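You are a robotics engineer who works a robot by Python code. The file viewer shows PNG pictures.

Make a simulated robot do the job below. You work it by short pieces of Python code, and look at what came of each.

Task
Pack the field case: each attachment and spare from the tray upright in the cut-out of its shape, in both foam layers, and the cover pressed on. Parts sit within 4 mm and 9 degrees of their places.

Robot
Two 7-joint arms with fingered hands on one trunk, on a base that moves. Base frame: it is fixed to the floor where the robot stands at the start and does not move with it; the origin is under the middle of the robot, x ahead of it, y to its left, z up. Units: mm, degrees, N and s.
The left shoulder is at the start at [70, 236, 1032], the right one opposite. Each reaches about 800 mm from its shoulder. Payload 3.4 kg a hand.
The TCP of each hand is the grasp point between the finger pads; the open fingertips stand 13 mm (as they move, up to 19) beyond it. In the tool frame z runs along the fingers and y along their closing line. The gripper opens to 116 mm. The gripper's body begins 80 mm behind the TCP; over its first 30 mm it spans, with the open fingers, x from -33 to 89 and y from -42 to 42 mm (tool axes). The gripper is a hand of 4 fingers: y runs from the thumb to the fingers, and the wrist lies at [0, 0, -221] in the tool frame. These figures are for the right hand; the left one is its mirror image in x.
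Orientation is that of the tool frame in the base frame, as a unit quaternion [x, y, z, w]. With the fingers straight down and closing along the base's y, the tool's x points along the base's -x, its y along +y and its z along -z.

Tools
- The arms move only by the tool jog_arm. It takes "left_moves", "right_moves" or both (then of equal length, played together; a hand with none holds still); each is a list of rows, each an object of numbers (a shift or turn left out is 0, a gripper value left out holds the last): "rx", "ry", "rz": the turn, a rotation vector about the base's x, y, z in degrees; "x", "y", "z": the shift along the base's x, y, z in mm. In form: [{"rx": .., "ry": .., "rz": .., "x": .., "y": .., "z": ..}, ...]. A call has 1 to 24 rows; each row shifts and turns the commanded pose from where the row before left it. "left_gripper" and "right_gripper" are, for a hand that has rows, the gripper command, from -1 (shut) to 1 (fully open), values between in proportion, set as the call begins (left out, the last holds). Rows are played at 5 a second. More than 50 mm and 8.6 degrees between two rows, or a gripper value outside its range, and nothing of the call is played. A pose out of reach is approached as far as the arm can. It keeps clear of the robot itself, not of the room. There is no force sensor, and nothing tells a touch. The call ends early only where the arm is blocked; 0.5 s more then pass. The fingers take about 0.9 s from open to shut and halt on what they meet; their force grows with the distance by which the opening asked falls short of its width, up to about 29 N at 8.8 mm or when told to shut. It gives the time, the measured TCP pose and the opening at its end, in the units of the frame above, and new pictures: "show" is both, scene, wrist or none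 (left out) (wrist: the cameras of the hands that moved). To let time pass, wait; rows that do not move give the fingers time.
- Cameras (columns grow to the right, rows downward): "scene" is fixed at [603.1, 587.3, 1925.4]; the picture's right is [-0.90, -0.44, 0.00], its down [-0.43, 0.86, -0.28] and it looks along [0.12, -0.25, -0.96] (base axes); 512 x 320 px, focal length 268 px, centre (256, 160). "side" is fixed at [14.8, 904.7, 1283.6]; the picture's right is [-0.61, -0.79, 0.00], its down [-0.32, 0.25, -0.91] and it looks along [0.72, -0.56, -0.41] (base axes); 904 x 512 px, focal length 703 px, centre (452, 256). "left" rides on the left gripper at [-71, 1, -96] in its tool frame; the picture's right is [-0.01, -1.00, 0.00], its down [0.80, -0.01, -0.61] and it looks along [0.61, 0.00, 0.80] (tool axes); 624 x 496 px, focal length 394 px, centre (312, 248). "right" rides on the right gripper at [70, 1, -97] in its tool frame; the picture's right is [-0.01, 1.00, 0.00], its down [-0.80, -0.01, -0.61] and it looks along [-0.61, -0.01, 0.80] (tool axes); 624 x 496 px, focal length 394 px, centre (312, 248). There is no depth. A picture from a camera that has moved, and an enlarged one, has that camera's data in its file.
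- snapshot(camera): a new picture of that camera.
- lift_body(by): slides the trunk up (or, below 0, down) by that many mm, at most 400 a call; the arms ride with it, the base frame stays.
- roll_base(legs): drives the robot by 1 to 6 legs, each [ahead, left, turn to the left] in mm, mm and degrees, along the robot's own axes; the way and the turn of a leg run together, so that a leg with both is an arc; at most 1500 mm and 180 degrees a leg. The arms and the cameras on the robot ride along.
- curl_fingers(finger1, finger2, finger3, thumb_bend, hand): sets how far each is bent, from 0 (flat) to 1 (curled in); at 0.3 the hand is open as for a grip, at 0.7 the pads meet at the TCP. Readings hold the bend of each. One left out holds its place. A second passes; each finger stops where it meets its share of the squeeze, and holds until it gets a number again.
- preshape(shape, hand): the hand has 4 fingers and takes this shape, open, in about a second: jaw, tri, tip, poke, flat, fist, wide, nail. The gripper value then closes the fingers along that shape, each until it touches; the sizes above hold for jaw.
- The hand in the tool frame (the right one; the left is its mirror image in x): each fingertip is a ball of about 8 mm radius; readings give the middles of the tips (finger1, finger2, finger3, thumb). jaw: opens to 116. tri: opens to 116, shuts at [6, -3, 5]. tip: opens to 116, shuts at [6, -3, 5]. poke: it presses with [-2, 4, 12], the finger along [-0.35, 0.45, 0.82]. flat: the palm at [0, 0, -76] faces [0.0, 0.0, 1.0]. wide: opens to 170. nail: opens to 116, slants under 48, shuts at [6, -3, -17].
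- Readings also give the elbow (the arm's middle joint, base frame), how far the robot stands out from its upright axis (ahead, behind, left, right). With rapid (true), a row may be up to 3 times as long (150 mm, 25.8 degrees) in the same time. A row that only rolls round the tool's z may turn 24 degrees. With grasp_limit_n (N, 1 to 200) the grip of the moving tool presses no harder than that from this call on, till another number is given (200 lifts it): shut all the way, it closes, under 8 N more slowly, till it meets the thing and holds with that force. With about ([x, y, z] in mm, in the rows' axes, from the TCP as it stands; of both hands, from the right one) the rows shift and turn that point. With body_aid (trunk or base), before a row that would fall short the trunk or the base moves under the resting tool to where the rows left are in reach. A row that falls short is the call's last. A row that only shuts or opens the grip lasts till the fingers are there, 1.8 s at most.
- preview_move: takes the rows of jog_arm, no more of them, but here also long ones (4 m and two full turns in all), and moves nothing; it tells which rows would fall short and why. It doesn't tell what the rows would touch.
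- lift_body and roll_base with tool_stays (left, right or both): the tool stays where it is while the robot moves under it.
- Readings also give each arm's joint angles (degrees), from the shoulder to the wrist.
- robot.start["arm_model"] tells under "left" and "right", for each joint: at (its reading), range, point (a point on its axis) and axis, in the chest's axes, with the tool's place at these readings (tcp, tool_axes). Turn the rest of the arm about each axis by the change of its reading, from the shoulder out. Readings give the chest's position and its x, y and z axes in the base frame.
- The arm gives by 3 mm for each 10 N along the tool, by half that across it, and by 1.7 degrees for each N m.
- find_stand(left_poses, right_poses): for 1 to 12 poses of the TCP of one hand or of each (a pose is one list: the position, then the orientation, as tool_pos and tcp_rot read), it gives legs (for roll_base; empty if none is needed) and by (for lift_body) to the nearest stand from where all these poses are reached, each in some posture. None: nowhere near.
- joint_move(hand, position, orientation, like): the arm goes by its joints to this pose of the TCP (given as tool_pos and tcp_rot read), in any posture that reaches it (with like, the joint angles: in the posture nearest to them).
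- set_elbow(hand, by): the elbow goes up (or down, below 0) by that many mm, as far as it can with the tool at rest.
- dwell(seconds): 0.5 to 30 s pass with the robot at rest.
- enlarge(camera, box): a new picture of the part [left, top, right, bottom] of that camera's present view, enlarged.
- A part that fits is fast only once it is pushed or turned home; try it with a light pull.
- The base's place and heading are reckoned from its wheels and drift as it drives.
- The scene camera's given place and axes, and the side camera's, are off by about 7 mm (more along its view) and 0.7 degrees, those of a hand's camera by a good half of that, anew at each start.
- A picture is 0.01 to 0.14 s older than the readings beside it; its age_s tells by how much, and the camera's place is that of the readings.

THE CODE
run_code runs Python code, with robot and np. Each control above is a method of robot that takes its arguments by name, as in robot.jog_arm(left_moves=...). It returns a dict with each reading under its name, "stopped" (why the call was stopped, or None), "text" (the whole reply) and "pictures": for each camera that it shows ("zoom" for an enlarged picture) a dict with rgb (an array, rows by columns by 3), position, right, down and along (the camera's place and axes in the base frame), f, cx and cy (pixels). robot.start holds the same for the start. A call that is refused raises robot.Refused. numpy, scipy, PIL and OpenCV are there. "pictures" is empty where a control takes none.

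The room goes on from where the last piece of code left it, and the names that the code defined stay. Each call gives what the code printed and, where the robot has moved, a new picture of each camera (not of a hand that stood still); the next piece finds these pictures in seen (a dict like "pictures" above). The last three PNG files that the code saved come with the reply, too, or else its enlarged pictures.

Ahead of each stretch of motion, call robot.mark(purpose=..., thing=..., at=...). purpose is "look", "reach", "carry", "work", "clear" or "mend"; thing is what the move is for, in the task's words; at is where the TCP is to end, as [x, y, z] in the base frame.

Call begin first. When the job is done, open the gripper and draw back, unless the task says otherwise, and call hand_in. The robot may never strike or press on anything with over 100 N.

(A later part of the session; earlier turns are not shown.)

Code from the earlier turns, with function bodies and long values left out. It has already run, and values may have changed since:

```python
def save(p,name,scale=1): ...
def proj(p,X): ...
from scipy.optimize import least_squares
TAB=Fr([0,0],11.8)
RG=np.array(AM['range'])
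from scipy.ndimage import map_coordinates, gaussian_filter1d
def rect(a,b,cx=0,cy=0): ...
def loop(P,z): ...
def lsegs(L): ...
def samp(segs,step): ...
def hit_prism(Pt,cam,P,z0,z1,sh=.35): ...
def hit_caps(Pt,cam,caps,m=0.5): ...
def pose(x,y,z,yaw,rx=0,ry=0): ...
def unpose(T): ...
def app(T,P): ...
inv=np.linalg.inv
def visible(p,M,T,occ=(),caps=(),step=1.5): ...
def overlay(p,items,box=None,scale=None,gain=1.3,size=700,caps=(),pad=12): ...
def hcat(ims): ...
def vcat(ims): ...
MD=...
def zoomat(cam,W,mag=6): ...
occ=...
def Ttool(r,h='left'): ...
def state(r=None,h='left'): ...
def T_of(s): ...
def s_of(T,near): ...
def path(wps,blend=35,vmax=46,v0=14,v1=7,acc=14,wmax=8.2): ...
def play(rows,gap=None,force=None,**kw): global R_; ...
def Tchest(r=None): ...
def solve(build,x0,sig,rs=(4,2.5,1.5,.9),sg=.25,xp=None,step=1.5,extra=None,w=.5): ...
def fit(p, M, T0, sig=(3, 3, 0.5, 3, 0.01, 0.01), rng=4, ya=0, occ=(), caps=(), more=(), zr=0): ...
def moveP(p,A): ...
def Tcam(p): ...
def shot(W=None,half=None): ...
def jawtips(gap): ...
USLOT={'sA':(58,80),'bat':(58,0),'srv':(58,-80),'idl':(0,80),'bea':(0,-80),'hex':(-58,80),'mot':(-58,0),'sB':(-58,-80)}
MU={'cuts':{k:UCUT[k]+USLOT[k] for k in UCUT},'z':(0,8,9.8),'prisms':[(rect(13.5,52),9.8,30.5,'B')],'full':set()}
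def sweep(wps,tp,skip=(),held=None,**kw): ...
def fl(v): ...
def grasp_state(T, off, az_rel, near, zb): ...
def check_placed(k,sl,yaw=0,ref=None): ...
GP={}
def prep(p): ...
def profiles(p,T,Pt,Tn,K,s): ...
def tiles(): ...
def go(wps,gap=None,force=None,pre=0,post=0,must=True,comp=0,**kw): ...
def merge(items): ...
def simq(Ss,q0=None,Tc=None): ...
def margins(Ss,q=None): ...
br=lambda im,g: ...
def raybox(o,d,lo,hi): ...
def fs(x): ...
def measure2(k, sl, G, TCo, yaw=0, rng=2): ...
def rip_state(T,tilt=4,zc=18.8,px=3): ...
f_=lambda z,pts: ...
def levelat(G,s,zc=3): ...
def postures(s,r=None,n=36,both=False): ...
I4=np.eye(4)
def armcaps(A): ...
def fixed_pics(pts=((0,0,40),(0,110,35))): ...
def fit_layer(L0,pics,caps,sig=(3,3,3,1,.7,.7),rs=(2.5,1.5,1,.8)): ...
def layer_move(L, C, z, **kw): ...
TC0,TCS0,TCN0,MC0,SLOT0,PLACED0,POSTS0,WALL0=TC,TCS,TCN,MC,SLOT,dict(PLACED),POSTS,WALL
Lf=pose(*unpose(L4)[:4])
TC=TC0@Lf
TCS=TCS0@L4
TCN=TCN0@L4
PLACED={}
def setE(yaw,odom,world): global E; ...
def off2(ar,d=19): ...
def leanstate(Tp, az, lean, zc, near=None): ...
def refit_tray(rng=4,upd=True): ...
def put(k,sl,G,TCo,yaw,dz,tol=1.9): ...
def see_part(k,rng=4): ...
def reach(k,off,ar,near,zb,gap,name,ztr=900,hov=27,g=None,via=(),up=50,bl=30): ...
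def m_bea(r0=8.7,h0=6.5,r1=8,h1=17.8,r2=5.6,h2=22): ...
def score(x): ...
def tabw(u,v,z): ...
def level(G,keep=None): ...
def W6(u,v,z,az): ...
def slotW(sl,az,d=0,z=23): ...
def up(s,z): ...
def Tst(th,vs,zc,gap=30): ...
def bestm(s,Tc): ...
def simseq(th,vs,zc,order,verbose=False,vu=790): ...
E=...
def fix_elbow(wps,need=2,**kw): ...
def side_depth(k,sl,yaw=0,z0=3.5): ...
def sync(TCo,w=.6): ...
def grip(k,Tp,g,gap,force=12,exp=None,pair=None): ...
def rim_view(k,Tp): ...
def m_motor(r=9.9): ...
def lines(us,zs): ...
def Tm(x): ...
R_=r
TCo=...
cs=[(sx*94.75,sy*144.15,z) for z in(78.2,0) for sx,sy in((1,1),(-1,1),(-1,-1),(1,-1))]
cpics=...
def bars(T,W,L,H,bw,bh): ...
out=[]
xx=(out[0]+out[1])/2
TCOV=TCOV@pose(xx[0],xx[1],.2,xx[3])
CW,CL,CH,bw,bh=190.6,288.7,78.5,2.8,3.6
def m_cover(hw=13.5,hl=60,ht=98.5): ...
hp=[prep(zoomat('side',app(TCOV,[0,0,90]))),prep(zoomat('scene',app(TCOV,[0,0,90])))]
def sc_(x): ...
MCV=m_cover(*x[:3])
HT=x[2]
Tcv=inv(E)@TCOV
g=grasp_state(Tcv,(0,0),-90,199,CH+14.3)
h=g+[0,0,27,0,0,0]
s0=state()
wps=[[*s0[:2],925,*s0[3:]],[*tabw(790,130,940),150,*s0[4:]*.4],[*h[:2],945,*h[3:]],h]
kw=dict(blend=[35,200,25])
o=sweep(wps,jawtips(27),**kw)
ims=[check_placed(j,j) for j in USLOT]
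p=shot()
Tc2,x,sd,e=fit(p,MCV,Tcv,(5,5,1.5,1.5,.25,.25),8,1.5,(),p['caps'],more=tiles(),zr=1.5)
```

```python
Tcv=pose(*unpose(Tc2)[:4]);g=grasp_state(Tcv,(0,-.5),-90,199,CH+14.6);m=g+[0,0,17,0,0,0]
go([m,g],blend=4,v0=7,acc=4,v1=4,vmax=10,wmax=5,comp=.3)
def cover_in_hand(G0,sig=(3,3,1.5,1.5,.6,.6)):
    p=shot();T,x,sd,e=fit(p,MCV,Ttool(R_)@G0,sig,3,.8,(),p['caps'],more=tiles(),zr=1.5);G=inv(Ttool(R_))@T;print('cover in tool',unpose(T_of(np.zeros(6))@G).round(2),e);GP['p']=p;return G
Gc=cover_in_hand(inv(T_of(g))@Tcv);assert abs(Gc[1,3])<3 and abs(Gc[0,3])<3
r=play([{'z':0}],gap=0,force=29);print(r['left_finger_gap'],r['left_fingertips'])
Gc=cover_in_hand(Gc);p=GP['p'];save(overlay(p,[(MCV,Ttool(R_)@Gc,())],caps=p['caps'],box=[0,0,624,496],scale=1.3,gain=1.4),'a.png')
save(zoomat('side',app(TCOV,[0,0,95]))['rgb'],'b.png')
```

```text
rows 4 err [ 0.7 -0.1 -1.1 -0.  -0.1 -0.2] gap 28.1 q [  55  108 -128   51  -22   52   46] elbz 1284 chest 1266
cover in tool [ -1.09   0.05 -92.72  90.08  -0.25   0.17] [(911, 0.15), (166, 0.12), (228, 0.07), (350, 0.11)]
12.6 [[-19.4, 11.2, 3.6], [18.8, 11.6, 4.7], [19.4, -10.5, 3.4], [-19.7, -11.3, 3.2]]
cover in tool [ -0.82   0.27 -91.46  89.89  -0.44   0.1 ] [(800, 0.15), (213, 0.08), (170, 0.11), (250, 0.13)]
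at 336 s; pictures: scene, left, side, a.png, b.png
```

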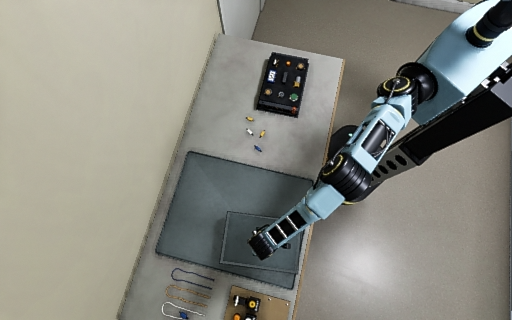

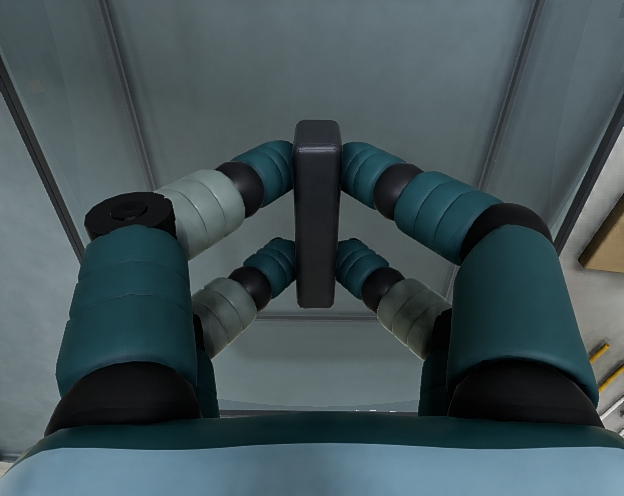

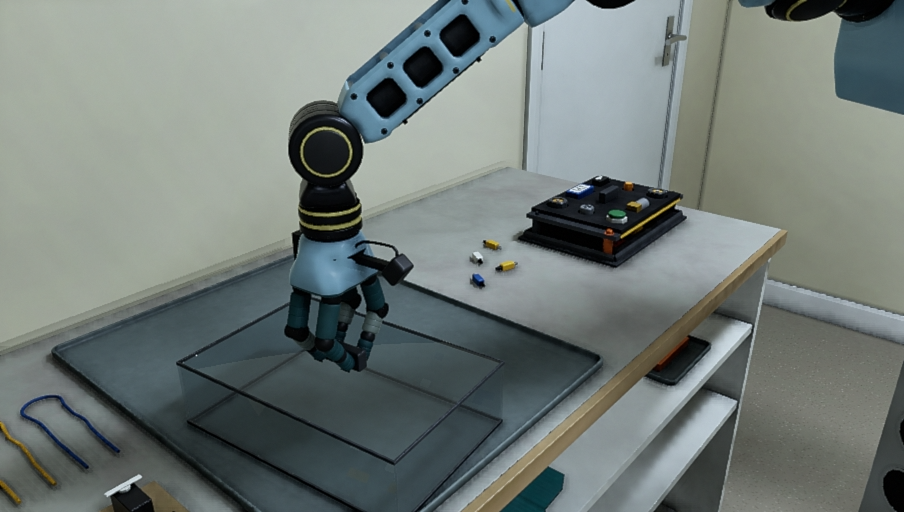

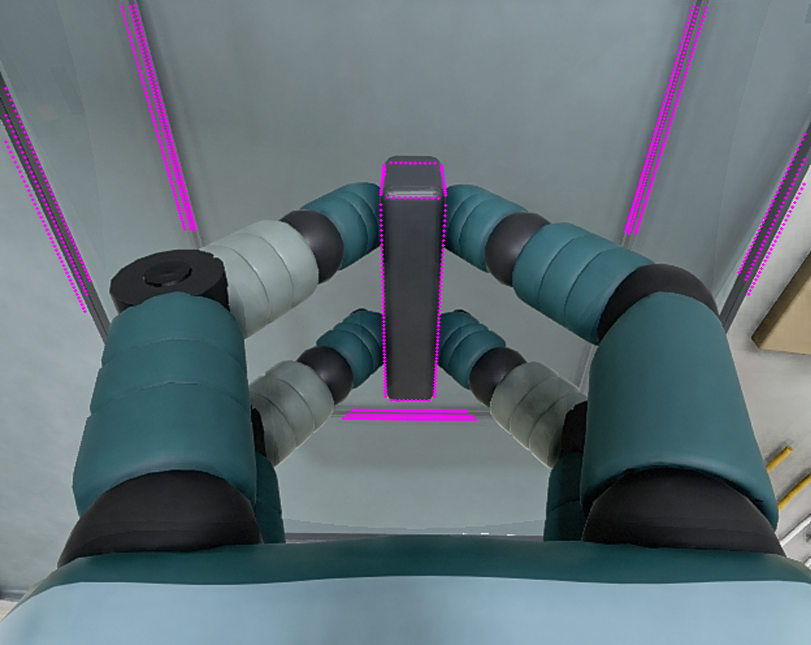

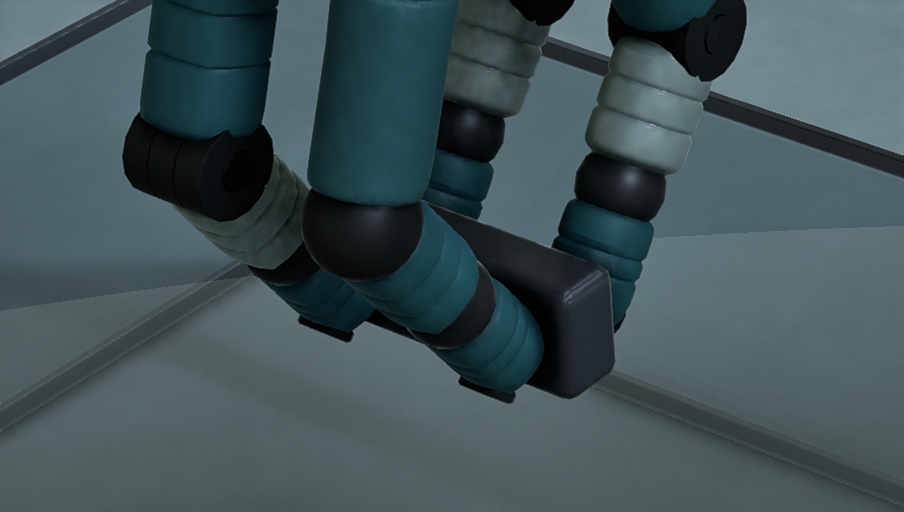

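```python
Gl=levelat(Gc,np.zeros(6),88);TC0o=inv(E)@TC0@pose(-.3,.75,.3,-.1);s0=state()
hs=s_of(TC0o@pose(0,0,60,180)@inv(Gl),103)
if abs(hs[3]-103)>30: hs=s_of(TC0o@pose(0,0,60,0)@inv(Gl),103)
print(hs)
wps=[[*s0[:2],975,*s0[3:]],[*tabw(770,140,992),152,0,0],[*hs[:2],992,*hs[3:]],hs];kw=dict(blend=[45,200,18],vmax=45,v0=8,acc=11,v1=6)
MH={'prisms':[(rect(CW,CL),0,CH,''),(rect(CW-5.6,CL-5.6),0,CH,'')]}
o=sweep(wps,R_['left_fingertips'],held=(MH,Gl),skip=('cover',),**kw);fix_elbow(wps,**kw);assert min(o.values())>2.5
robot.mark(purpose='carry',thing='cover',at=fl(hs-[0,0,62,0,0,0]));go(wps,**kw);print(R_['left_fingertips'])
Gc=cover_in_hand(Gc,(2,2,2,1,1.5,1.5));p=GP['p'];Tcv=Ttool(R_)@Gc
TCo=inv(E)@TC;MUP=merge([(dict(MU,full=set(USLOT)),I4)]+[(MD[j],T) for j,T in PLACED.items() if j!='mot']);MUP.pop('cuts',None)
occ=[({'prisms':MCV['prisms']},Tcv)];TCo,x,sd,e=fit(p,MUP,TCo,(4,4,1.5,1,.25,.25),4,.6,occ,p['caps'],more=tiles(),zr=1.5);print('layer',x,e)
print('cover over layer (hand cam)',unpose(inv(TCo)@Tcv))
save(overlay(p,[(MCV,Tcv,()),(MUP,TCo,occ)],caps=p['caps'],box=[0,0,624,496],scale=1.6,gain=1.5),'a.png')
```

```text
[794.15 -64.65 961.72 101.99   0.     0.  ]
  sweep {'rim': 0.0, 'layer': 12.2, 'case': 15.2, 'in_sB': 17.9}
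  margins [ 7.  2. 19. 23. 87. 57. 82.] end [-59. 145.  33. 100. -66.  52.  80.] rows 22
Traceback (most recent call last):
  File "code174", line 7, in <module>
    o=sweep(wps,R_['left_fingertips'],held=(MH,Gl),skip=('cover',),**kw);fix_elbow(wps,**kw);assert min(o.values())>2.5
                                                                         ~~~~~~~~~^^^^^^^^^^
  File "code147", line 3, in fix_elbow
    assert mg.min()>need and len(Ss)<=25 and (Q[-1,1]<88 or TAB.l(app(E,Ss[-1][:3]))[1]>100),'posture'
           ^^^^^^^^^^^^^^^^^^^^^^^^^^^^^^^^^^^^^^^^^^^^^^^^^^^^^^^^^^^^^^^^^^^^^^^^^^^^^^^^^
AssertionError: posture
at 336 s; pictures: none, as the robot has not moved
```

```python
for z1 in(925,950):
  for vu,vv,vz in((720,200,965),(760,200,965),(760,200,985),(820,220,975),(700,260,950),(860,200,980)):
    wps=[[*s0[:2],z1,*s0[3:]],[*tabw(vu,vv,vz),158,0,0],[*tabw(772,-20,992),118,0,0],[*hs[:2],992,*hs[3:]],hs];kw=dict(blend=[25,120,100,18],vmax=45,v0=8,acc=11,v1=6)
    Ss=path([s0]+wps,**kw);mg,Q=margins(Ss);print(z1,vu,vv,vz,len(Ss),mg.round(),Q[-1].round())
Tc=Tchest();wps=[[*s0[:2],950,*s0[3:]],[*tabw(760,200,975),158,0,0],[*tabw(772,-20,992),118,0,0],[*hs[:2],992,*hs[3:]],hs];Ss=path([s0]+wps,**kw)
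for ph,q,el,m in postures(s0,both=True,n=72):
    if 80<=ph<=150 and q[2]<0:
        Q=simq(Ss,q);mg=np.minimum(Q-RG[:,0],RG[:,1]-Q).min(0);print('  ',ph,'by',round(app(Tc,el)[2]-R_['left_elbow'][2]),q.round(),Q[-1].round(),'margins',mg.round())
```

```text
925 720 200 965 23 [ 6.  3. 19. 20. 82. 51. 89.] [-60. 144.  35. 100. -68.  53.  81.]
925 760 200 965 23 [69. 20. 19. 23. 42.  6. 90.] [  43.   41.  -43.  100. -122.  105.   76.]
925 760 200 985 23 [ 4.  5. 19. 23. 78. 45. 88.] [-62. 142.  37. 100. -70.  55.  81.]
925 820 220 975 23 [83. 27. 19. 25. 43.  7. 90.] [  44.   42.  -44.  100. -121.  104.   77.]
925 700 260 950 23 [ 5.  4. 19. 20. 80. 49. 89.] [-61. 143.  36. 100. -69.  54.  81.]
925 860 200 980 23 [88. 29. 19. 26. 45.  8. 90.] [  46.   43.  -47.  100. -119.  103.   77.]
950 720 200 965 23 [ 6.  3. 19. 20. 84. 54. 90.] [-60. 144.  34. 100. -67.  52.  80.]
950 760 200 965 23 [ 4.  5. 19. 23. 76. 43. 88.] [-62. 142.  38. 100. -70.  55.  81.]
950 760 200 985 23 [ 5.  4. 19. 23. 80. 48. 89.] [-61. 143.  36. 100. -69.  54.  81.]
950 820 220 975 23 [78. 25. 19. 25. 42.  6. 90.] [  42.   41.  -42.  100. -122.  106.   76.]
950 700 260 950 23 [ 6.  4. 19. 20. 81. 51. 89.] [-60. 143.  35. 100. -68.  53.  81.]
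950 860 200 980 24 [83. 27. 19. 26. 43.  7. 90.] [  44.   42.  -45.  100. -121.  104.   77.]
   80.0 by -107 [ 121.  127. -114.   49. -105.   80.   60.] [ 103.   48. -121.   99.  -84.   68.   84.] margins [49. 12. 21. 24. 59. 24. 87.]
   85.0 by -100 [ 118.  126. -115.   49. -100.   78.   61.] [ 100.   49. -117.   99.  -87.   70.   84.] margins [52. 13. 28. 24. 62. 27. 87.]
   90.0 by -92 [ 114.  125. -117.   49.  -96.   76.   61.] [  96.   50. -112.   99.  -89.   72.   84.] margins [56. 14. 30. 24. 65. 30. 87.]
   95.0 by -84 [ 111.  124. -119.   49.  -91.   74.   61.] [  92.   51. -107.   99.  -91.   75.   84.] margins [59. 15. 28. 24. 67. 32. 87.]
   100.0 by -76 [ 108.  123. -121.   49.  -87.   72.   61.] [  89.   52. -103.   99.  -93.   77.   84.] margins [62. 15. 26. 24. 68. 33. 87.]
   105.0 by -68 [ 104.  122. -122.   49.  -82.   70.   61.] [ 85.  52. -98.  99. -95.  79.  84.] margins [66. 16. 25. 24. 69. 33. 87.]
   110.0 by -61 [ 101.  121. -124.   49.  -77.   68.   60.] [ 81.  53. -93.  99. -97.  81.  84.] margins [69. 17. 23. 24. 67. 31. 87.]
   115.0 by -53 [  97.  120. -125.   49.  -73.   66.   60.] [ 77.  53. -88.  99. -99.  83.  84.] margins [73. 18. 22. 24. 65. 29. 87.]
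   120.0 by -46 [  93.  118. -126.   49.  -68.   64.   59.] [  74.   52.  -84.   99. -101.   85.   83.] margins [77. 18. 21. 24. 63. 27. 87.]
   125.0 by -40 [  89.  117. -127.   49.  -63.   62.   58.] [  70.   52.  -79.   99. -103.   87.   83.] margins [81. 19. 20. 24. 61. 24. 88.]
   130.0 by -33 [  86.  116. -128.   49.  -57.   61.   57.] [  66.   51.  -74.   99. -105.   90.   82.] margins [84. 19. 19. 24. 59. 22. 88.]
   135.0 by -28 [  81.  114. -129.   49.  -52.   59.   56.] [  62.   51.  -68.   99. -107.   92.   82.] margins [89. 20. 18. 24. 57. 20. 88.]
   140.0 by -22 [  77.  113. -130.   49.  -47.   57.   54.] [  58.   49.  -63.   99. -110.   94.   81.] margins [93. 20. 17. 24. 54. 17. 89.]
   145.0 by -17 [  73.  111. -130.   49.  -41.   56.   53.] [  53.   48.  -58.   99. -113.   97.   80.] margins [97. 20. 17. 24. 51. 15. 89.]
   150.0 by -13 [  68.  110. -130.   49.  -36.   55.   51.] [  49.   46.  -52.   99. -116.  100.   78.] margins [98. 20. 17. 24. 48. 12. 90.]
at 336 s; pictures: none, as the robot has not moved
```

```python
Tc=Tchest();Tc[2,3]+=75;s1=s0+[0,0,75,0,0,0]
wps=[[*tabw(800,190,988),155,0,0],[*hs[:2],992,*hs[3:]],hs];kw=dict(blend=[220,18],vmax=40,v0=8,acc=8,v1=6)
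Ss=path([s1]+wps+[hs-[0,0,75,0,0,0]],**dict(kw,blend=[220,18,1]));Q=simq(Ss,None,Tc);mg=np.minimum(Q-RG[:,0],RG[:,1]-Q).min(0);print(len(path([s1]+wps,**kw)),mg.round(),Q[-1].round());assert mg.min()>10 and Q[-1,1]<85
robot.mark(purpose='carry',thing='cover',at=fl(hs-[0,0,62,0,0,0]));R_=robot.lift_body(by=75.);print(R_['stopped'],state(),R_['left_fingertips'],R_['chest position'])
Gc=cover_in_hand(Gc,(2,2,2,1,1.5,1.5));assert abs(Gc[2,3]-92)<3.5
o=sweep(wps,R_['left_fingertips'],held=(MH,Gl),skip=('cover',),**kw);fix_elbow(wps,**kw);assert min(o.values())>6
go(wps,**kw);print(R_['left_fingertips'])
Gc=cover_in_hand(Gc,(2,2,2,1,1.5,1.5));p=GP['p'];Tcv=Ttool(R_)@Gc
TCo=inv(E)@TC;MUP=merge([(dict(MU,full=set(USLOT)),I4)]+[(MD[j],T) for j,T in PLACED.items() if j!='mot']);MUP.pop('cuts',None)
occ=[({'prisms':MCV['prisms']},Tcv)];TCo,x,sd,e=fit(p,MUP,TCo,(4,4,1.5,1,.25,.25),4,.6,occ,p['caps'],more=tiles(),zr=1.5);print('layer',x,e)
print('cover over layer (hand cam)',unpose(inv(TCo)@Tcv))
save(overlay(p,[(MCV,Tcv,()),(MUP,TCo,occ)],caps=p['caps'],box=[0,0,624,496],scale=1.6,gain=1.5),'a.png')
```

```text
25 [91. 31. 19. 32. 39. 22. 83.] [  41.   40.  -61.   84. -125.   80.   74.]
None [591.7  607.2  972.6  198.42  -0.08  -0.24] [[-19.4, 11.2, 3.6], [18.8, 11.6, 4.7], [19.4, -10.5, 3.4], [-19.7, -11.3, 3.2]] [265.2, -77.4, 1338.9]
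cover in tool [ -1.18   0.02 -92.41  90.07  -0.5    0.28] [(678, 0.16), (182, 0.02), (151, 0.06), (229, 0.14)]
  sweep {'layer': 12.2, 'case': 15.2, 'in_sB': 17.9, 'in_sA': 19.7}
  margins [92. 31. 19. 32. 44. 23. 83.] end [  46.   45.  -59.   94. -120.   89.   77.] rows 24
  rows 24 err [-1.8  0.1  0.3  0.2  0.1 -0.2] gap 12.6 q [  43   45  -56   95 -122   90   77] elbz 1199 chest 1340
[[-19.4, 11.2, 3.6], [18.8, 11.6, 4.7], [19.4, -10.5, 3.4], [-19.7, -11.3, 3.2]]
cover in tool [ -0.95  -0.71 -92.32  89.7   -0.76   0.64] [(759, 0.19), (215, 0.21), (168, 0.12), (233, 0.08)]
layer [ 1.08  0.03 -0.83  0.59 -0.33  0.56] [(548, 0.22), (73, 0.04), (297, 0.34), (157, 0.13)]
cover over layer (hand cam) [ -1.7    1.25  21.39 179.51  -1.04   1.51]
at 343 s; pictures: scene, right, left, side, a.png
```

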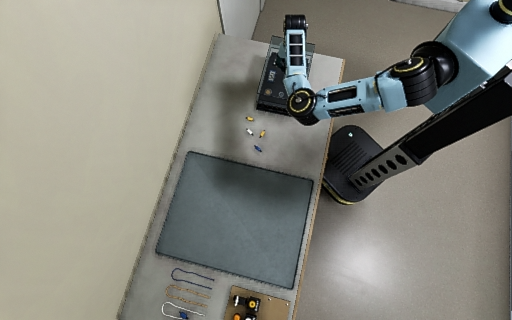

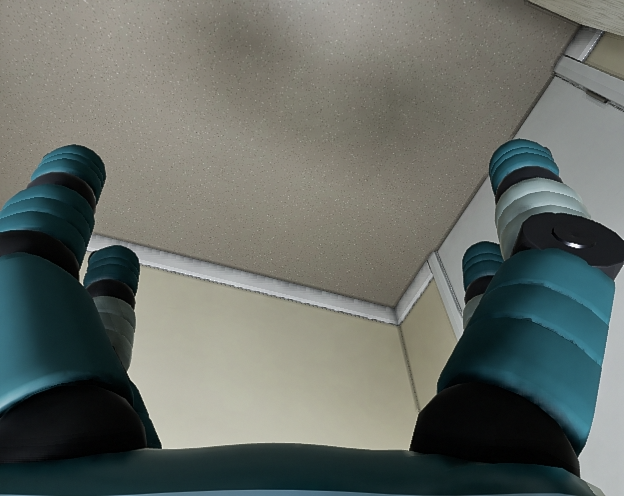

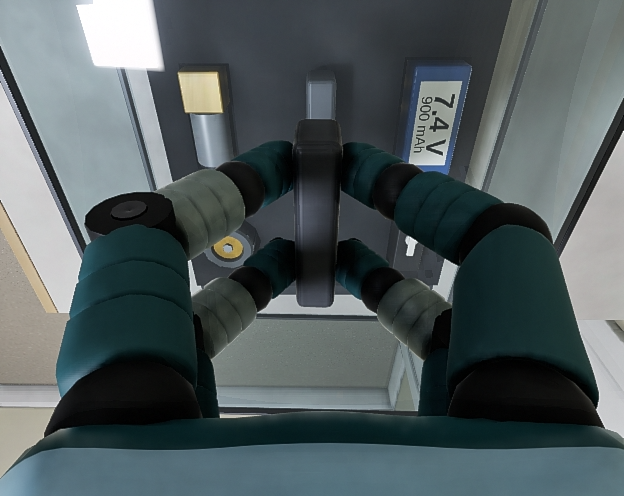

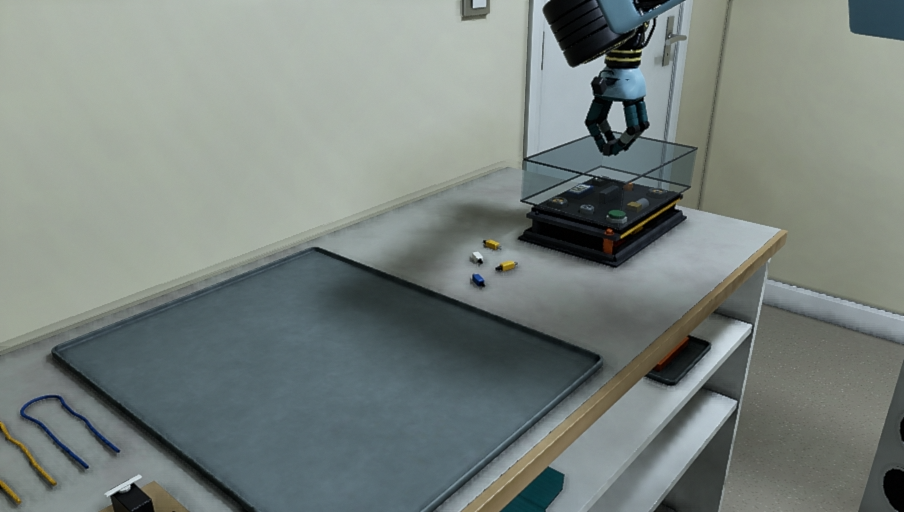

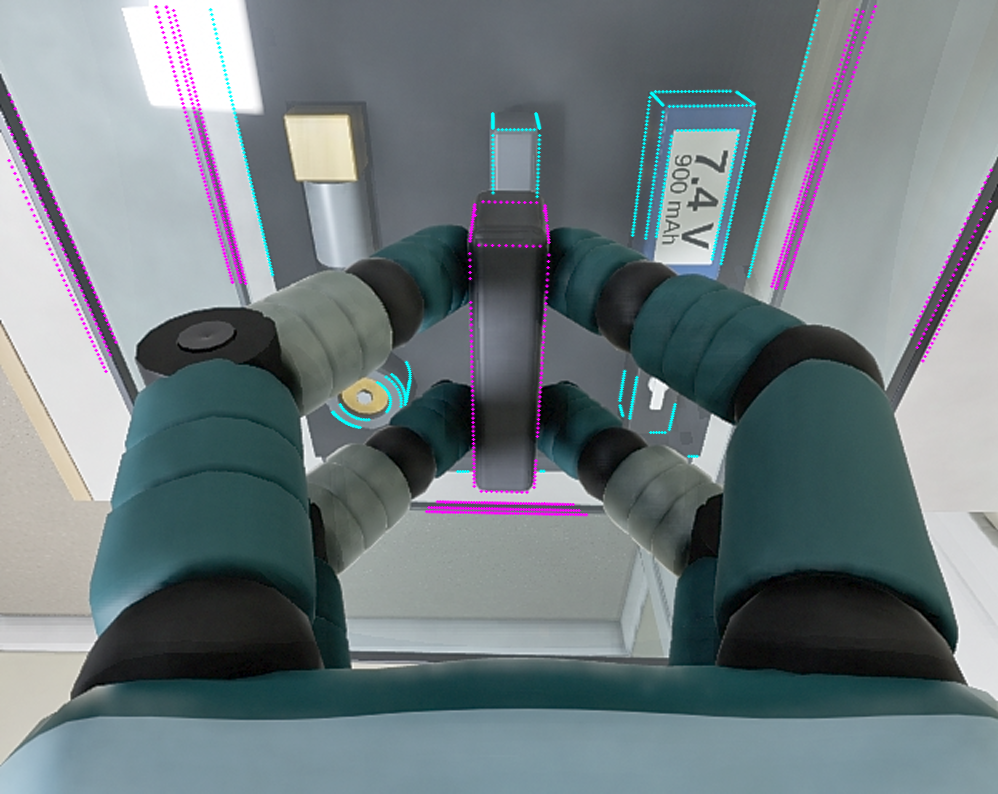

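```python
CS=TCS@inv(Lf)@pose(-.14,.69,0,-.22);CN=TCN@inv(Lf)@pose(-.14,.69,0,-.22)   # case frames per camera, centred on the layer
CS=TCS@pose(0,0,-38.85,0);CN=TCN@pose(0,0,-38.85,0)
def cover_fixed(K0,show=True,rs=(2.5,1.5,1,.8)):
    z=K0[2,3];pics=[prep(moveP(zoomat('side',app(CS,W)),inv(CS))) for W in((55,60,z+40),(-55,-20,z+40),(-60,110,z+20))]+[prep(moveP(zoomat('scene',app(CN,W)),inv(CN))) for W in((0,-60,z+50),(0,100,z+30))]
    A=pose(0,0,38.85,0)@inv(inv(E)@TC);caps=armcaps(A)
    oc=[({'prisms':[(rect(175,240),34,48.6,''),(rect(175,271),34,41.6,''),(rect(181,279),-8,4,''),(rect(175,273),4,10,'')]},I4)]
    c=K0[:3,3];Tf=lambda x:pose(*c,0)@pose(*x)@pose(*-c,0)@K0
    x,sd,e=solve(lambda x:[(q,MCV,Tf(x),oc,caps) for q in pics],np.zeros(6),[3,3,3,1,1,1],rs=rs,step=2.5);K=Tf(x);u=unpose(K);print('cover in case',u.round(2),'sd',sd,e)
    print('  corner heights',app(K,loop(rect(CW,CL),0))[:,2].round(1))
    if show:
        save(vcat([hcat([overlay(q,[(MCV,K,oc)],box=[0,0,904,512],scale=.85,gain=1.6,caps=caps) for q in pics[:2]]),hcat([overlay(pics[2],[(MCV,K,oc)],box=[0,0,904,512],scale=.85,gain=1.6,caps=caps)]+[overlay(q,[(MCV,K,oc)],box=[90,0,430,320],scale=1.15,gain=1.6,caps=caps) for q in pics[3:]])]),'a.png')
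    GP['pics']=pics;return K
K1=cover_fixed(pose(-1.2,1,60.3,-.4))
```

```text
cover in case [-1.58  4.57 61.18 -0.14  0.71 -1.07] sd [0.04 0.07 0.03 0.02 0.01 0.01] [(916, 0.25), (687, 0.26), (880, 0.22), (568, 0.39), (539, 0.38)]
  corner heights [64.8 61.2 57.6 61.2]
at 343 s; pictures: a.png
```

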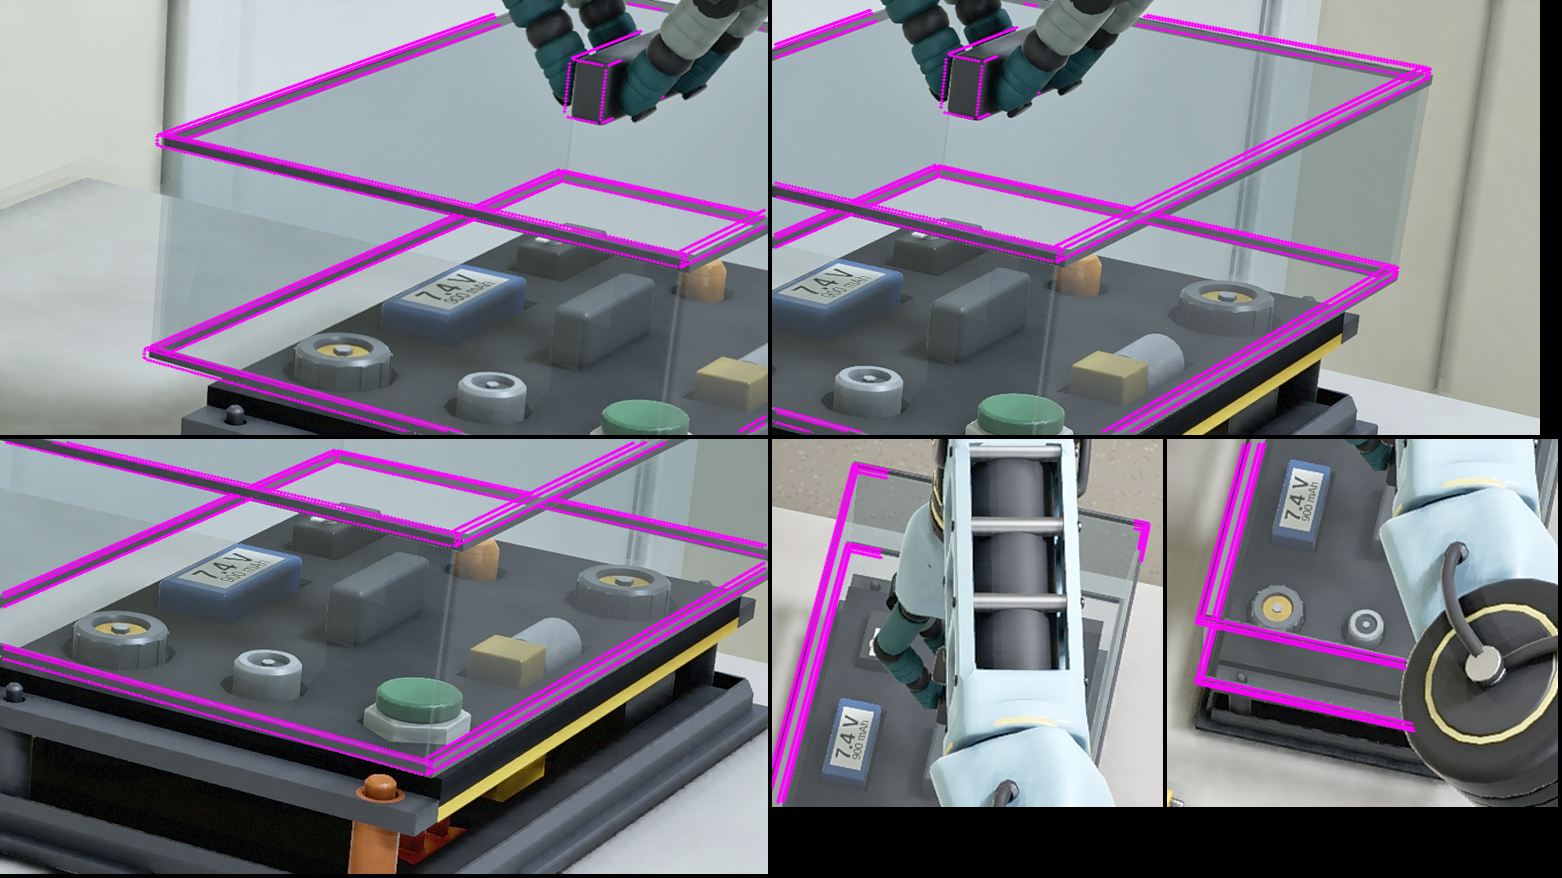

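```python
from scipy.ndimage import uniform_filter1d
def ridge_pts(q,K,oc,caps,rmm):
    out=[]
    for z in(bh/2,CH-bh/2):
        Pt,Tn=samp(lsegs(loop(rect(CW-bw,CL-bw),z)),3.)
        W=app(K,Pt);uv=proj(q,W);H_,W_=q['rgb'].shape[:2];ok=(uv[:,0]>25)&(uv[:,0]<W_-25)&(uv[:,1]>25)&(uv[:,1]<H_-25)&((W-q['position'])@q['along']>10)
        ok&=(np.abs(Pt[:,0])<CW/2-9)|(np.abs(Pt[:,1])<CL/2-9)
        if len(caps):ok&=~hit_caps(W,q['position'],caps,3)
        for M2,T2 in oc:
            for P,z0,z1,f in M2['prisms']: ok&=~hit_prism(app(inv(T2),W),app(inv(T2),q['position']),P,z0,z1,-2.5)
        Y=q['_f'][...,:3].mean(2)
        for P,t in zip(Pt[ok],Tn[ok]):
            w=app(K,P);u=proj(q,w);d=proj(q,app(K,P+t*.5))-u;d/=np.linalg.norm(d);n=np.array([d[1],-d[0]]);mpp=((w-q['position'])@q['along'])/q['f']
            l=np.cross(t,[0,0,1]);cr=[(proj(q,app(K,P+a*l*bw/2+[0,0,b*bh/2]))-u)@n for a in(1,-1) for b in(1,-1)];hw=(max(cr)-min(cr))/2*.92
            rp=rmm/mpp;s=np.arange(-np.ceil(rp+hw+6),np.ceil(rp+hw+6)+.01,.25);Q=u+s[:,None]*n-.5
            pr=np.mean([map_coordinates(Y,[Q[:,1]+a*d[1],Q[:,0]+a*d[0]],order=1,mode='nearest') for a in(-2,0,2)],0);gr=gaussian_filter1d(pr,4,order=1,mode='nearest')*4
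            best=None
            for h_ in hw*np.array([.85,1,1.15]):
                c=s[np.abs(s)<=rp];a=-np.interp(c-h_,s,gr);b=np.interp(c+h_,s,gr);sc=np.minimum(a,b);i=(np.sqrt(np.maximum(a,0)*np.maximum(b,0))).argmax()
                if best is None or sc[i]>best[0]:best=(sc[i],c[i])
            if best[0]>2.5:out.append((P,n,u+best[1]*n,mpp))
    return out
def ridge_fit(K0,pics,oc,caps,rms=(3.5,2,1.2),sig=(3,3,3,1,1,1),dims=False):
    c=K0[:3,3];Tf=lambda x:pose(*c,0)@pose(*x[:6])@pose(*-c,0)@K0;x=np.zeros(6)
    for rmm in rms:
        D=[ridge_pts(q,Tf(x),oc,caps,rmm) for q in pics];D=[(q,*map(np.array,zip(*d))) for q,d in zip(pics,D) if d]
        res=lambda x:[np.sum((proj(q,app(Tf(x),P))-U)*n,1)*m for q,P,n,U,m in D]
        s=least_squares(lambda x:np.r_[np.concatenate(res(x))/.35,x/np.array(sig)*3],x,loss='soft_l1');x=s.x
    K=Tf(x);print('ridge fit',unpose(K).round(2),[(len(a),round(float(np.median(np.abs(a))),2)) for a in res(x)],'corners z',app(K,loop(rect(CW,CL),0))[:,2].round(1));return K
OCC=[({'prisms':[(rect(175,240),34,48.6,''),(rect(175,271),34,41.6,''),(rect(181,279),-8,4,''),(rect(175,273),4,10,'')]},I4)]
caps=armcaps(pose(0,0,38.85,0)@inv(inv(E)@TC));pics=GP['pics'];K1=ridge_fit(K1,pics,OCC,caps)
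ph=[moveP(q,pose(0,0,38.85,0)@inv(TCo)) for q in [p]+tiles()];capsh=[(app(pose(0,0,38.85,0)@inv(TCo),a),app(pose(0,0,38.85,0)@inv(TCo),b),r) for a,b,r in p['caps']];Kh=ridge_fit(K1,ph,(),capsh)
def cshow(K,pics,caps): save(vcat([hcat([overlay(q,[(MCV,K,OCC)],box=[0,0,904,512],scale=.85,gain=1.6,caps=caps) for q in pics[:2]]),hcat([overlay(pics[2],[(MCV,K,OCC)],box=[0,0,904,512],scale=.85,gain=1.6,caps=caps)]+[overlay(q,[(MCV,K,OCC)],box=[90,0,430,320],scale=1.15,gain=1.6,caps=caps) for q in pics[3:]])]),'a.png')
cshow(K1,pics,caps)
```

```text
ridge fit [-0.49  0.43 59.04 -0.09  0.76 -1.83] [(254, 0.14), (267, 0.12), (224, 0.17), (98, 0.15), (39, 0.14)] corners z [64.  57.9 54.1 60.2]
ridge fit [-1.2   2.47 60.56 -0.33  0.82 -1.37] [(71, 0.12), (20, 0.1), (25, 0.06), (18, 0.07)] corners z [64.9 60.3 56.2 60.8]
at 343 s; pictures: a.png
```

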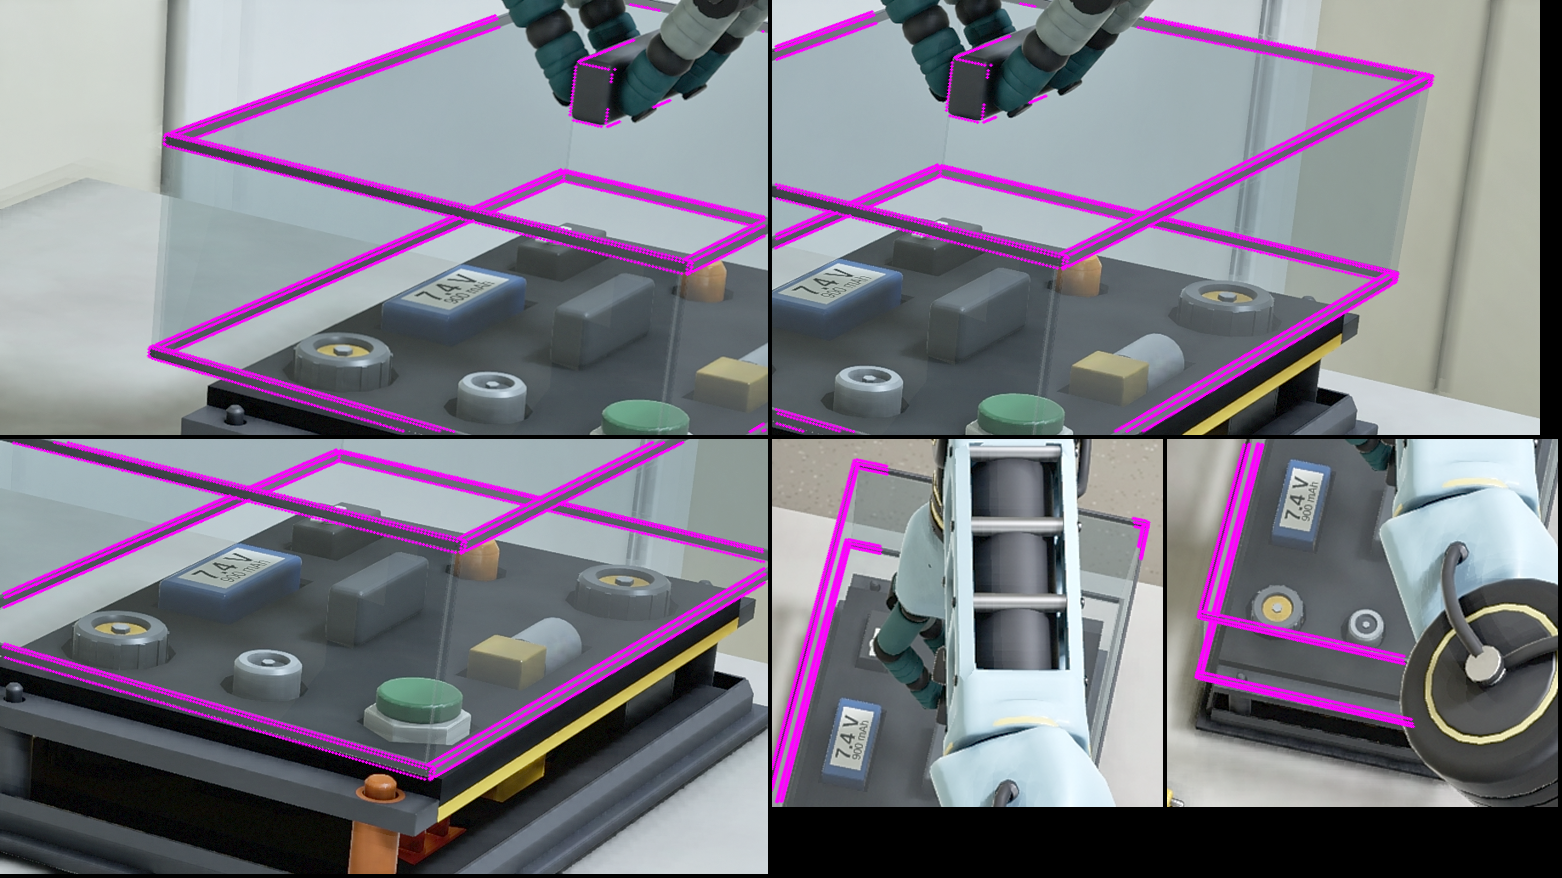

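```python
C0o=inv(E)@TC@pose(0,0,-38.85,0)
def cover_target(K,z,w=1):
    # hand state that brings the cover, measured at K in the case frame, level and centred to height z
    Rw=pose(0,0,0,unpose(C0o)[3]);Tk=Rw@K;Tk[:3,3]=app(Ttool(R_),Gc[:3,3]);Tn=Rw.copy();Tn[:3,3]=Tk[:3,3]+Rw[:3,:3]@([0,0,z]-K[:3,3])
    return s_of(Tn@inv(Tk)@Ttool(R_),state()[3])
def cover_now(K0,show=True):
    z=K0[2,3];pics=[prep(moveP(zoomat('side',app(CS,W)),inv(CS))) for W in((55,60,z+40),(-55,-20,z+40),(-60,110,z+20))]+[prep(moveP(zoomat('scene',app(CN,W)),inv(CN))) for W in((0,-60,z+50),(0,100,z+30))]
    caps=armcaps(inv(C0o));K=ridge_fit(K0,pics,OCC,caps);GP['pics']=pics
    if show:cshow(K,pics,caps)
    return K
Km=pose(-.7,.9,59.3,-.15,.78,-1.65);h=cover_target(Km,14.5);m=h+[0,0,37,0,0,0];print(h-state())
go([m,h],blend=4,v0=5,acc=3,v1=4,vmax=11,wmax=2,comp=.4)
K2=cover_now(pose(0,0,14.5,0))
```

```text
[  3.21   1.03 -44.83   0.14  -1.1    1.46]
  rows 7 err [ 1.9 -0.5 -0.2 -0.1  0.1 -0.2] gap 12.6 q [  41   42  -57   88 -123   84   74] elbz 1187 chest 1340
ridge fit [ 0.2   3.86 13.78 -0.02  0.25 -0.12] [(144, 0.17), (149, 0.3), (62, 0.34), (73, 0.27), (120, 0.56)] corners z [14.6 14.2 12.9 13.3]
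at 345 s; pictures: scene, left, side, a.png
```

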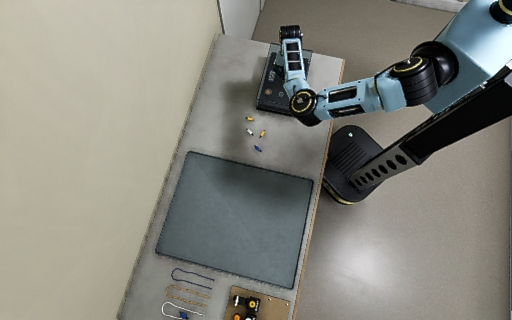

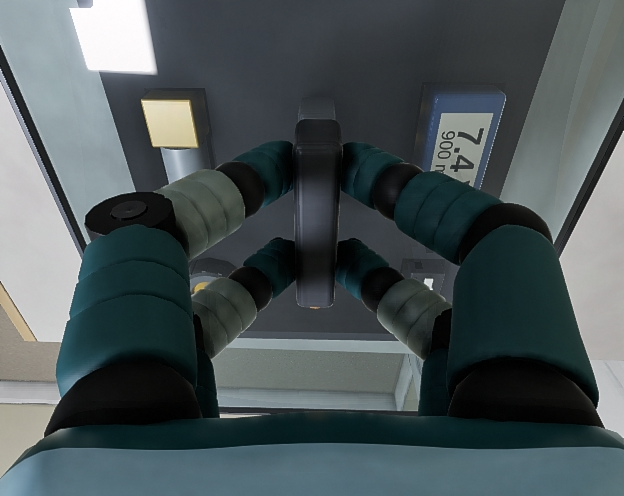

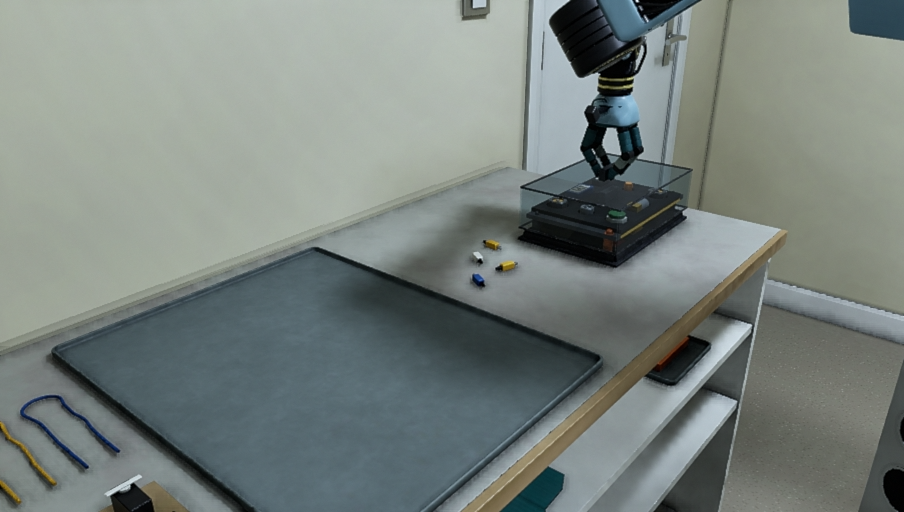

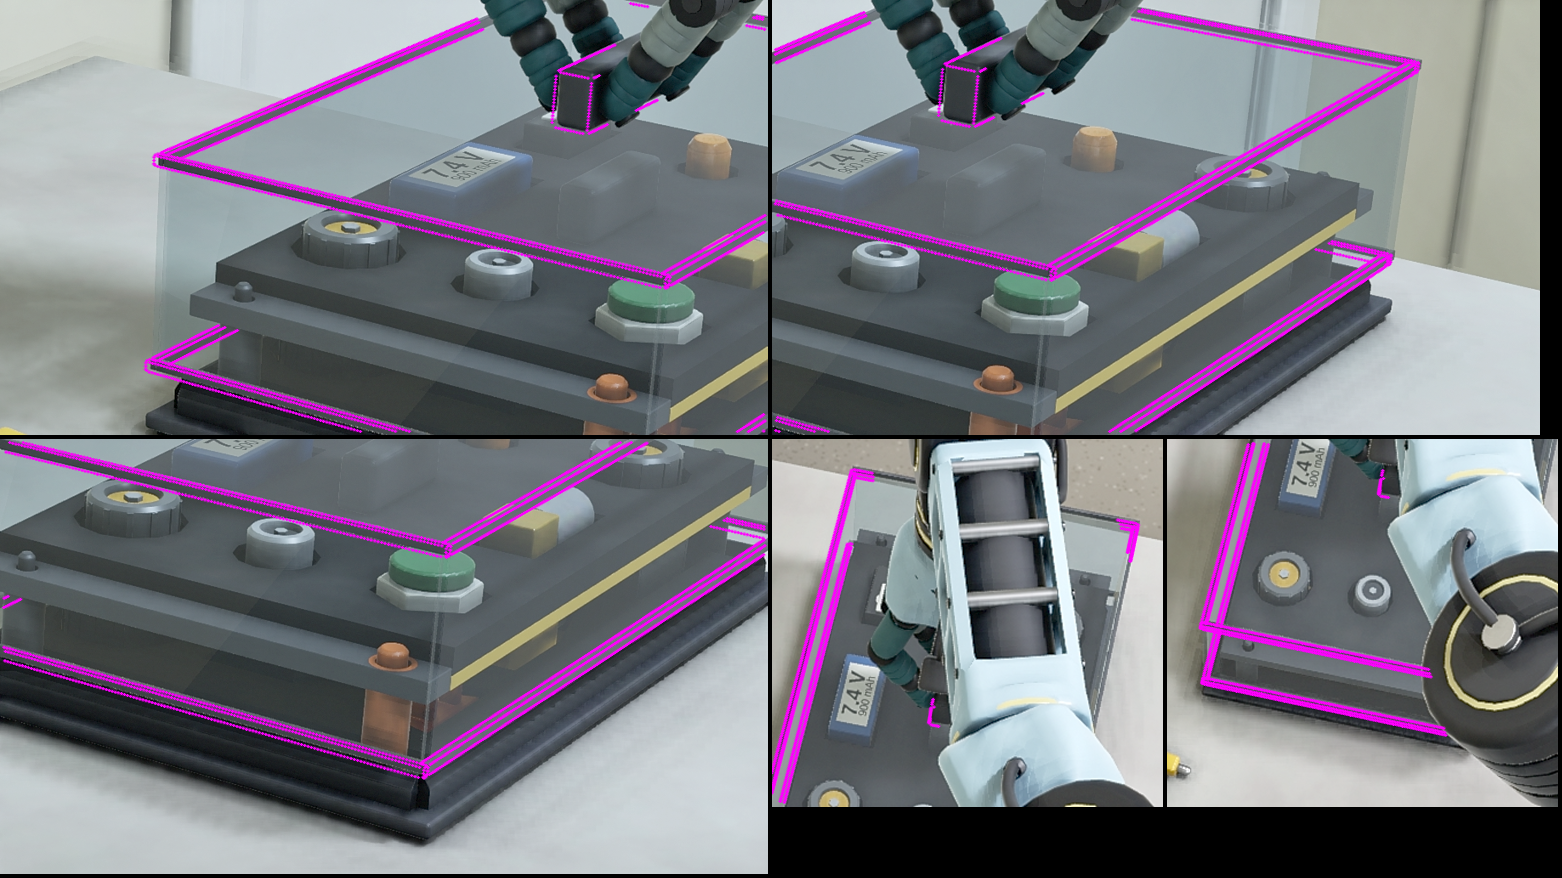

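```python
caps=armcaps(inv(C0o));pics=GP['pics'];Ks=[]
for y0,z0 in((0,12.5),(0,13.5),(-1.5,12),(1.5,13)):
    Ks.append(ridge_fit(pose(.3,y0,z0,0,.1,-.2),pics,OCC,caps,rms=(2,1.4,1)))
p=shot();Tcv=Ttool(R_)@Gc;occ=[({'prisms':MCV['prisms']},Tcv)];TCo,x,sd,e=fit(p,MUP,inv(E)@TC,(4,4,1.5,1,.4,.4),4,.6,occ,p['caps'],more=tiles(),zr=1.5);print('layer',x,e);print('hand cam',unpose(pose(0,0,38.85,0)@inv(TCo)@Tcv))
cshow(Ks[0],pics,caps)
```

```text
ridge fit [ 0.23  3.19 13.8  -0.08  0.15 -0.11] [(137, 0.14), (138, 0.35), (54, 0.32), (73, 0.21), (100, 0.41)] corners z [14.4 14.  13.2 13.6]
ridge fit [ 0.24  2.88 13.77 -0.09  0.12 -0.12] [(136, 0.13), (139, 0.33), (53, 0.32), (73, 0.22), (90, 0.3)] corners z [14.3 13.9 13.3 13.7]
ridge fit [ 0.61  0.27 13.31 -0.09  0.   -0.25] [(142, 0.16), (153, 0.09), (61, 0.3), (76, 0.18), (37, 0.18)] corners z [13.7 12.9 12.9 13.7]
ridge fit [ 0.18  3.96 13.87 -0.06  0.24 -0.05] [(140, 0.18), (132, 0.44), (44, 0.22), (73, 0.24), (119, 0.47)] corners z [14.5 14.4 13.2 13.3]
layer [ 2.12 -0.33 -0.4   0.31 -0.48  0.64] [(429, 0.13), (44, 0.09), (184, 0.27), (166, 0.08)]
hand cam [ -0.05   0.51  14.85 179.8   -0.42   0.15]
at 345 s; pictures: a.png
```

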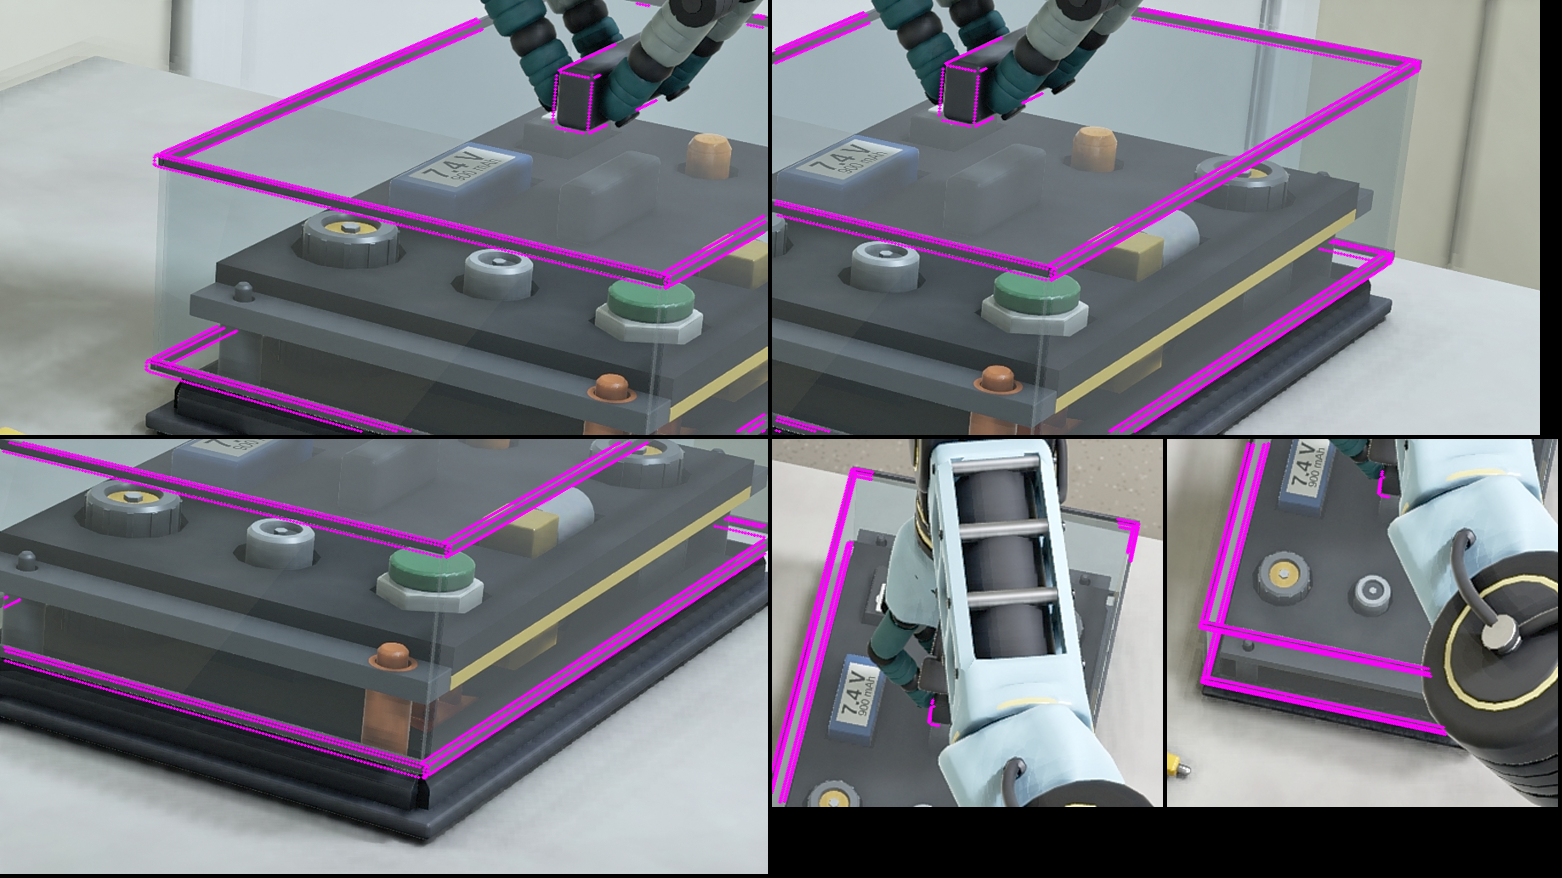

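```python
Km=pose(.35,.35,13.6,-.1,.1,-.2);h=cover_target(Km,-3.5);m=h+[0,0,14,0,0,0];print(h-state());S0=state()
robot.mark(purpose='work',thing='cover',at=fl(h));go([m,h],blend=1,v0=3,acc=.5,v1=2.5,vmax=3.5,wmax=2,comp=.4);print(R_['left_fingertips'])
def cover_now(K0,show=True,rms=(3,1.6,1)):
    z=K0[2,3];pics=[prep(moveP(zoomat('side',app(CS,W)),inv(CS))) for W in((55,60,z+40),(-55,-20,z+40),(-60,110,z+20))]+[prep(moveP(zoomat('scene',app(CN,W)),inv(CN))) for W in((0,-60,z+50),(0,100,z+30))]
    caps=armcaps(inv(C0o));K=ridge_fit(K0,pics[:4],OCC+[({'prisms':[(rect(200,300),-10,z+6,'')]},I4)],caps,rms=rms,sig=(.5,.5,3,.3,1,1));GP['pics']=pics
    if show:cshow(K,pics,caps)
    return K
K3=cover_now(pose(0,0,-1,0))
def corners_raw(fn='b.png'):
    ims=[]
    for W in((95,144,0),(-95,144,0),(-95,-144,0)):
        q=moveP(zoomat('side',app(CS,W)),inv(CS));u,v=proj(q,np.array(W,float));u=int(np.clip(u,110,794));v=int(np.clip(v,90,422));ims.append(overlay(q,[({'segs':[((0,0,0),(0,0,.1))]},I4,())],box=[u-110,v-90,u+110,v+90],scale=2.3,gain=2.2))
    save(hcat(ims),fn)
corners_raw()
```

```text
[  0.01  -0.19 -17.11   0.1   -0.14   0.17]
  rows 6 err [-1.5 -1.1  0.4  0.1  0.   0.2] gap 12.4 q [  40   41  -58   85 -123   82   72] elbz 1177 chest 1339
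[[-19.4, 11.2, 3.6], [18.8, 11.6, 4.7], [19.4, -10.5, 3.4], [-19.7, -11.3, 3.2]]
ridge fit [ 0.84 -0.03 -2.63 -0.02 -0.03 -0.25] [(114, 0.05), (100, 0.12), (34, 0.12), (66, 0.17)] corners z [-2.3 -3.1 -3.  -2.1]
at 347 s; pictures: scene, left, side, a.png, b.png
```

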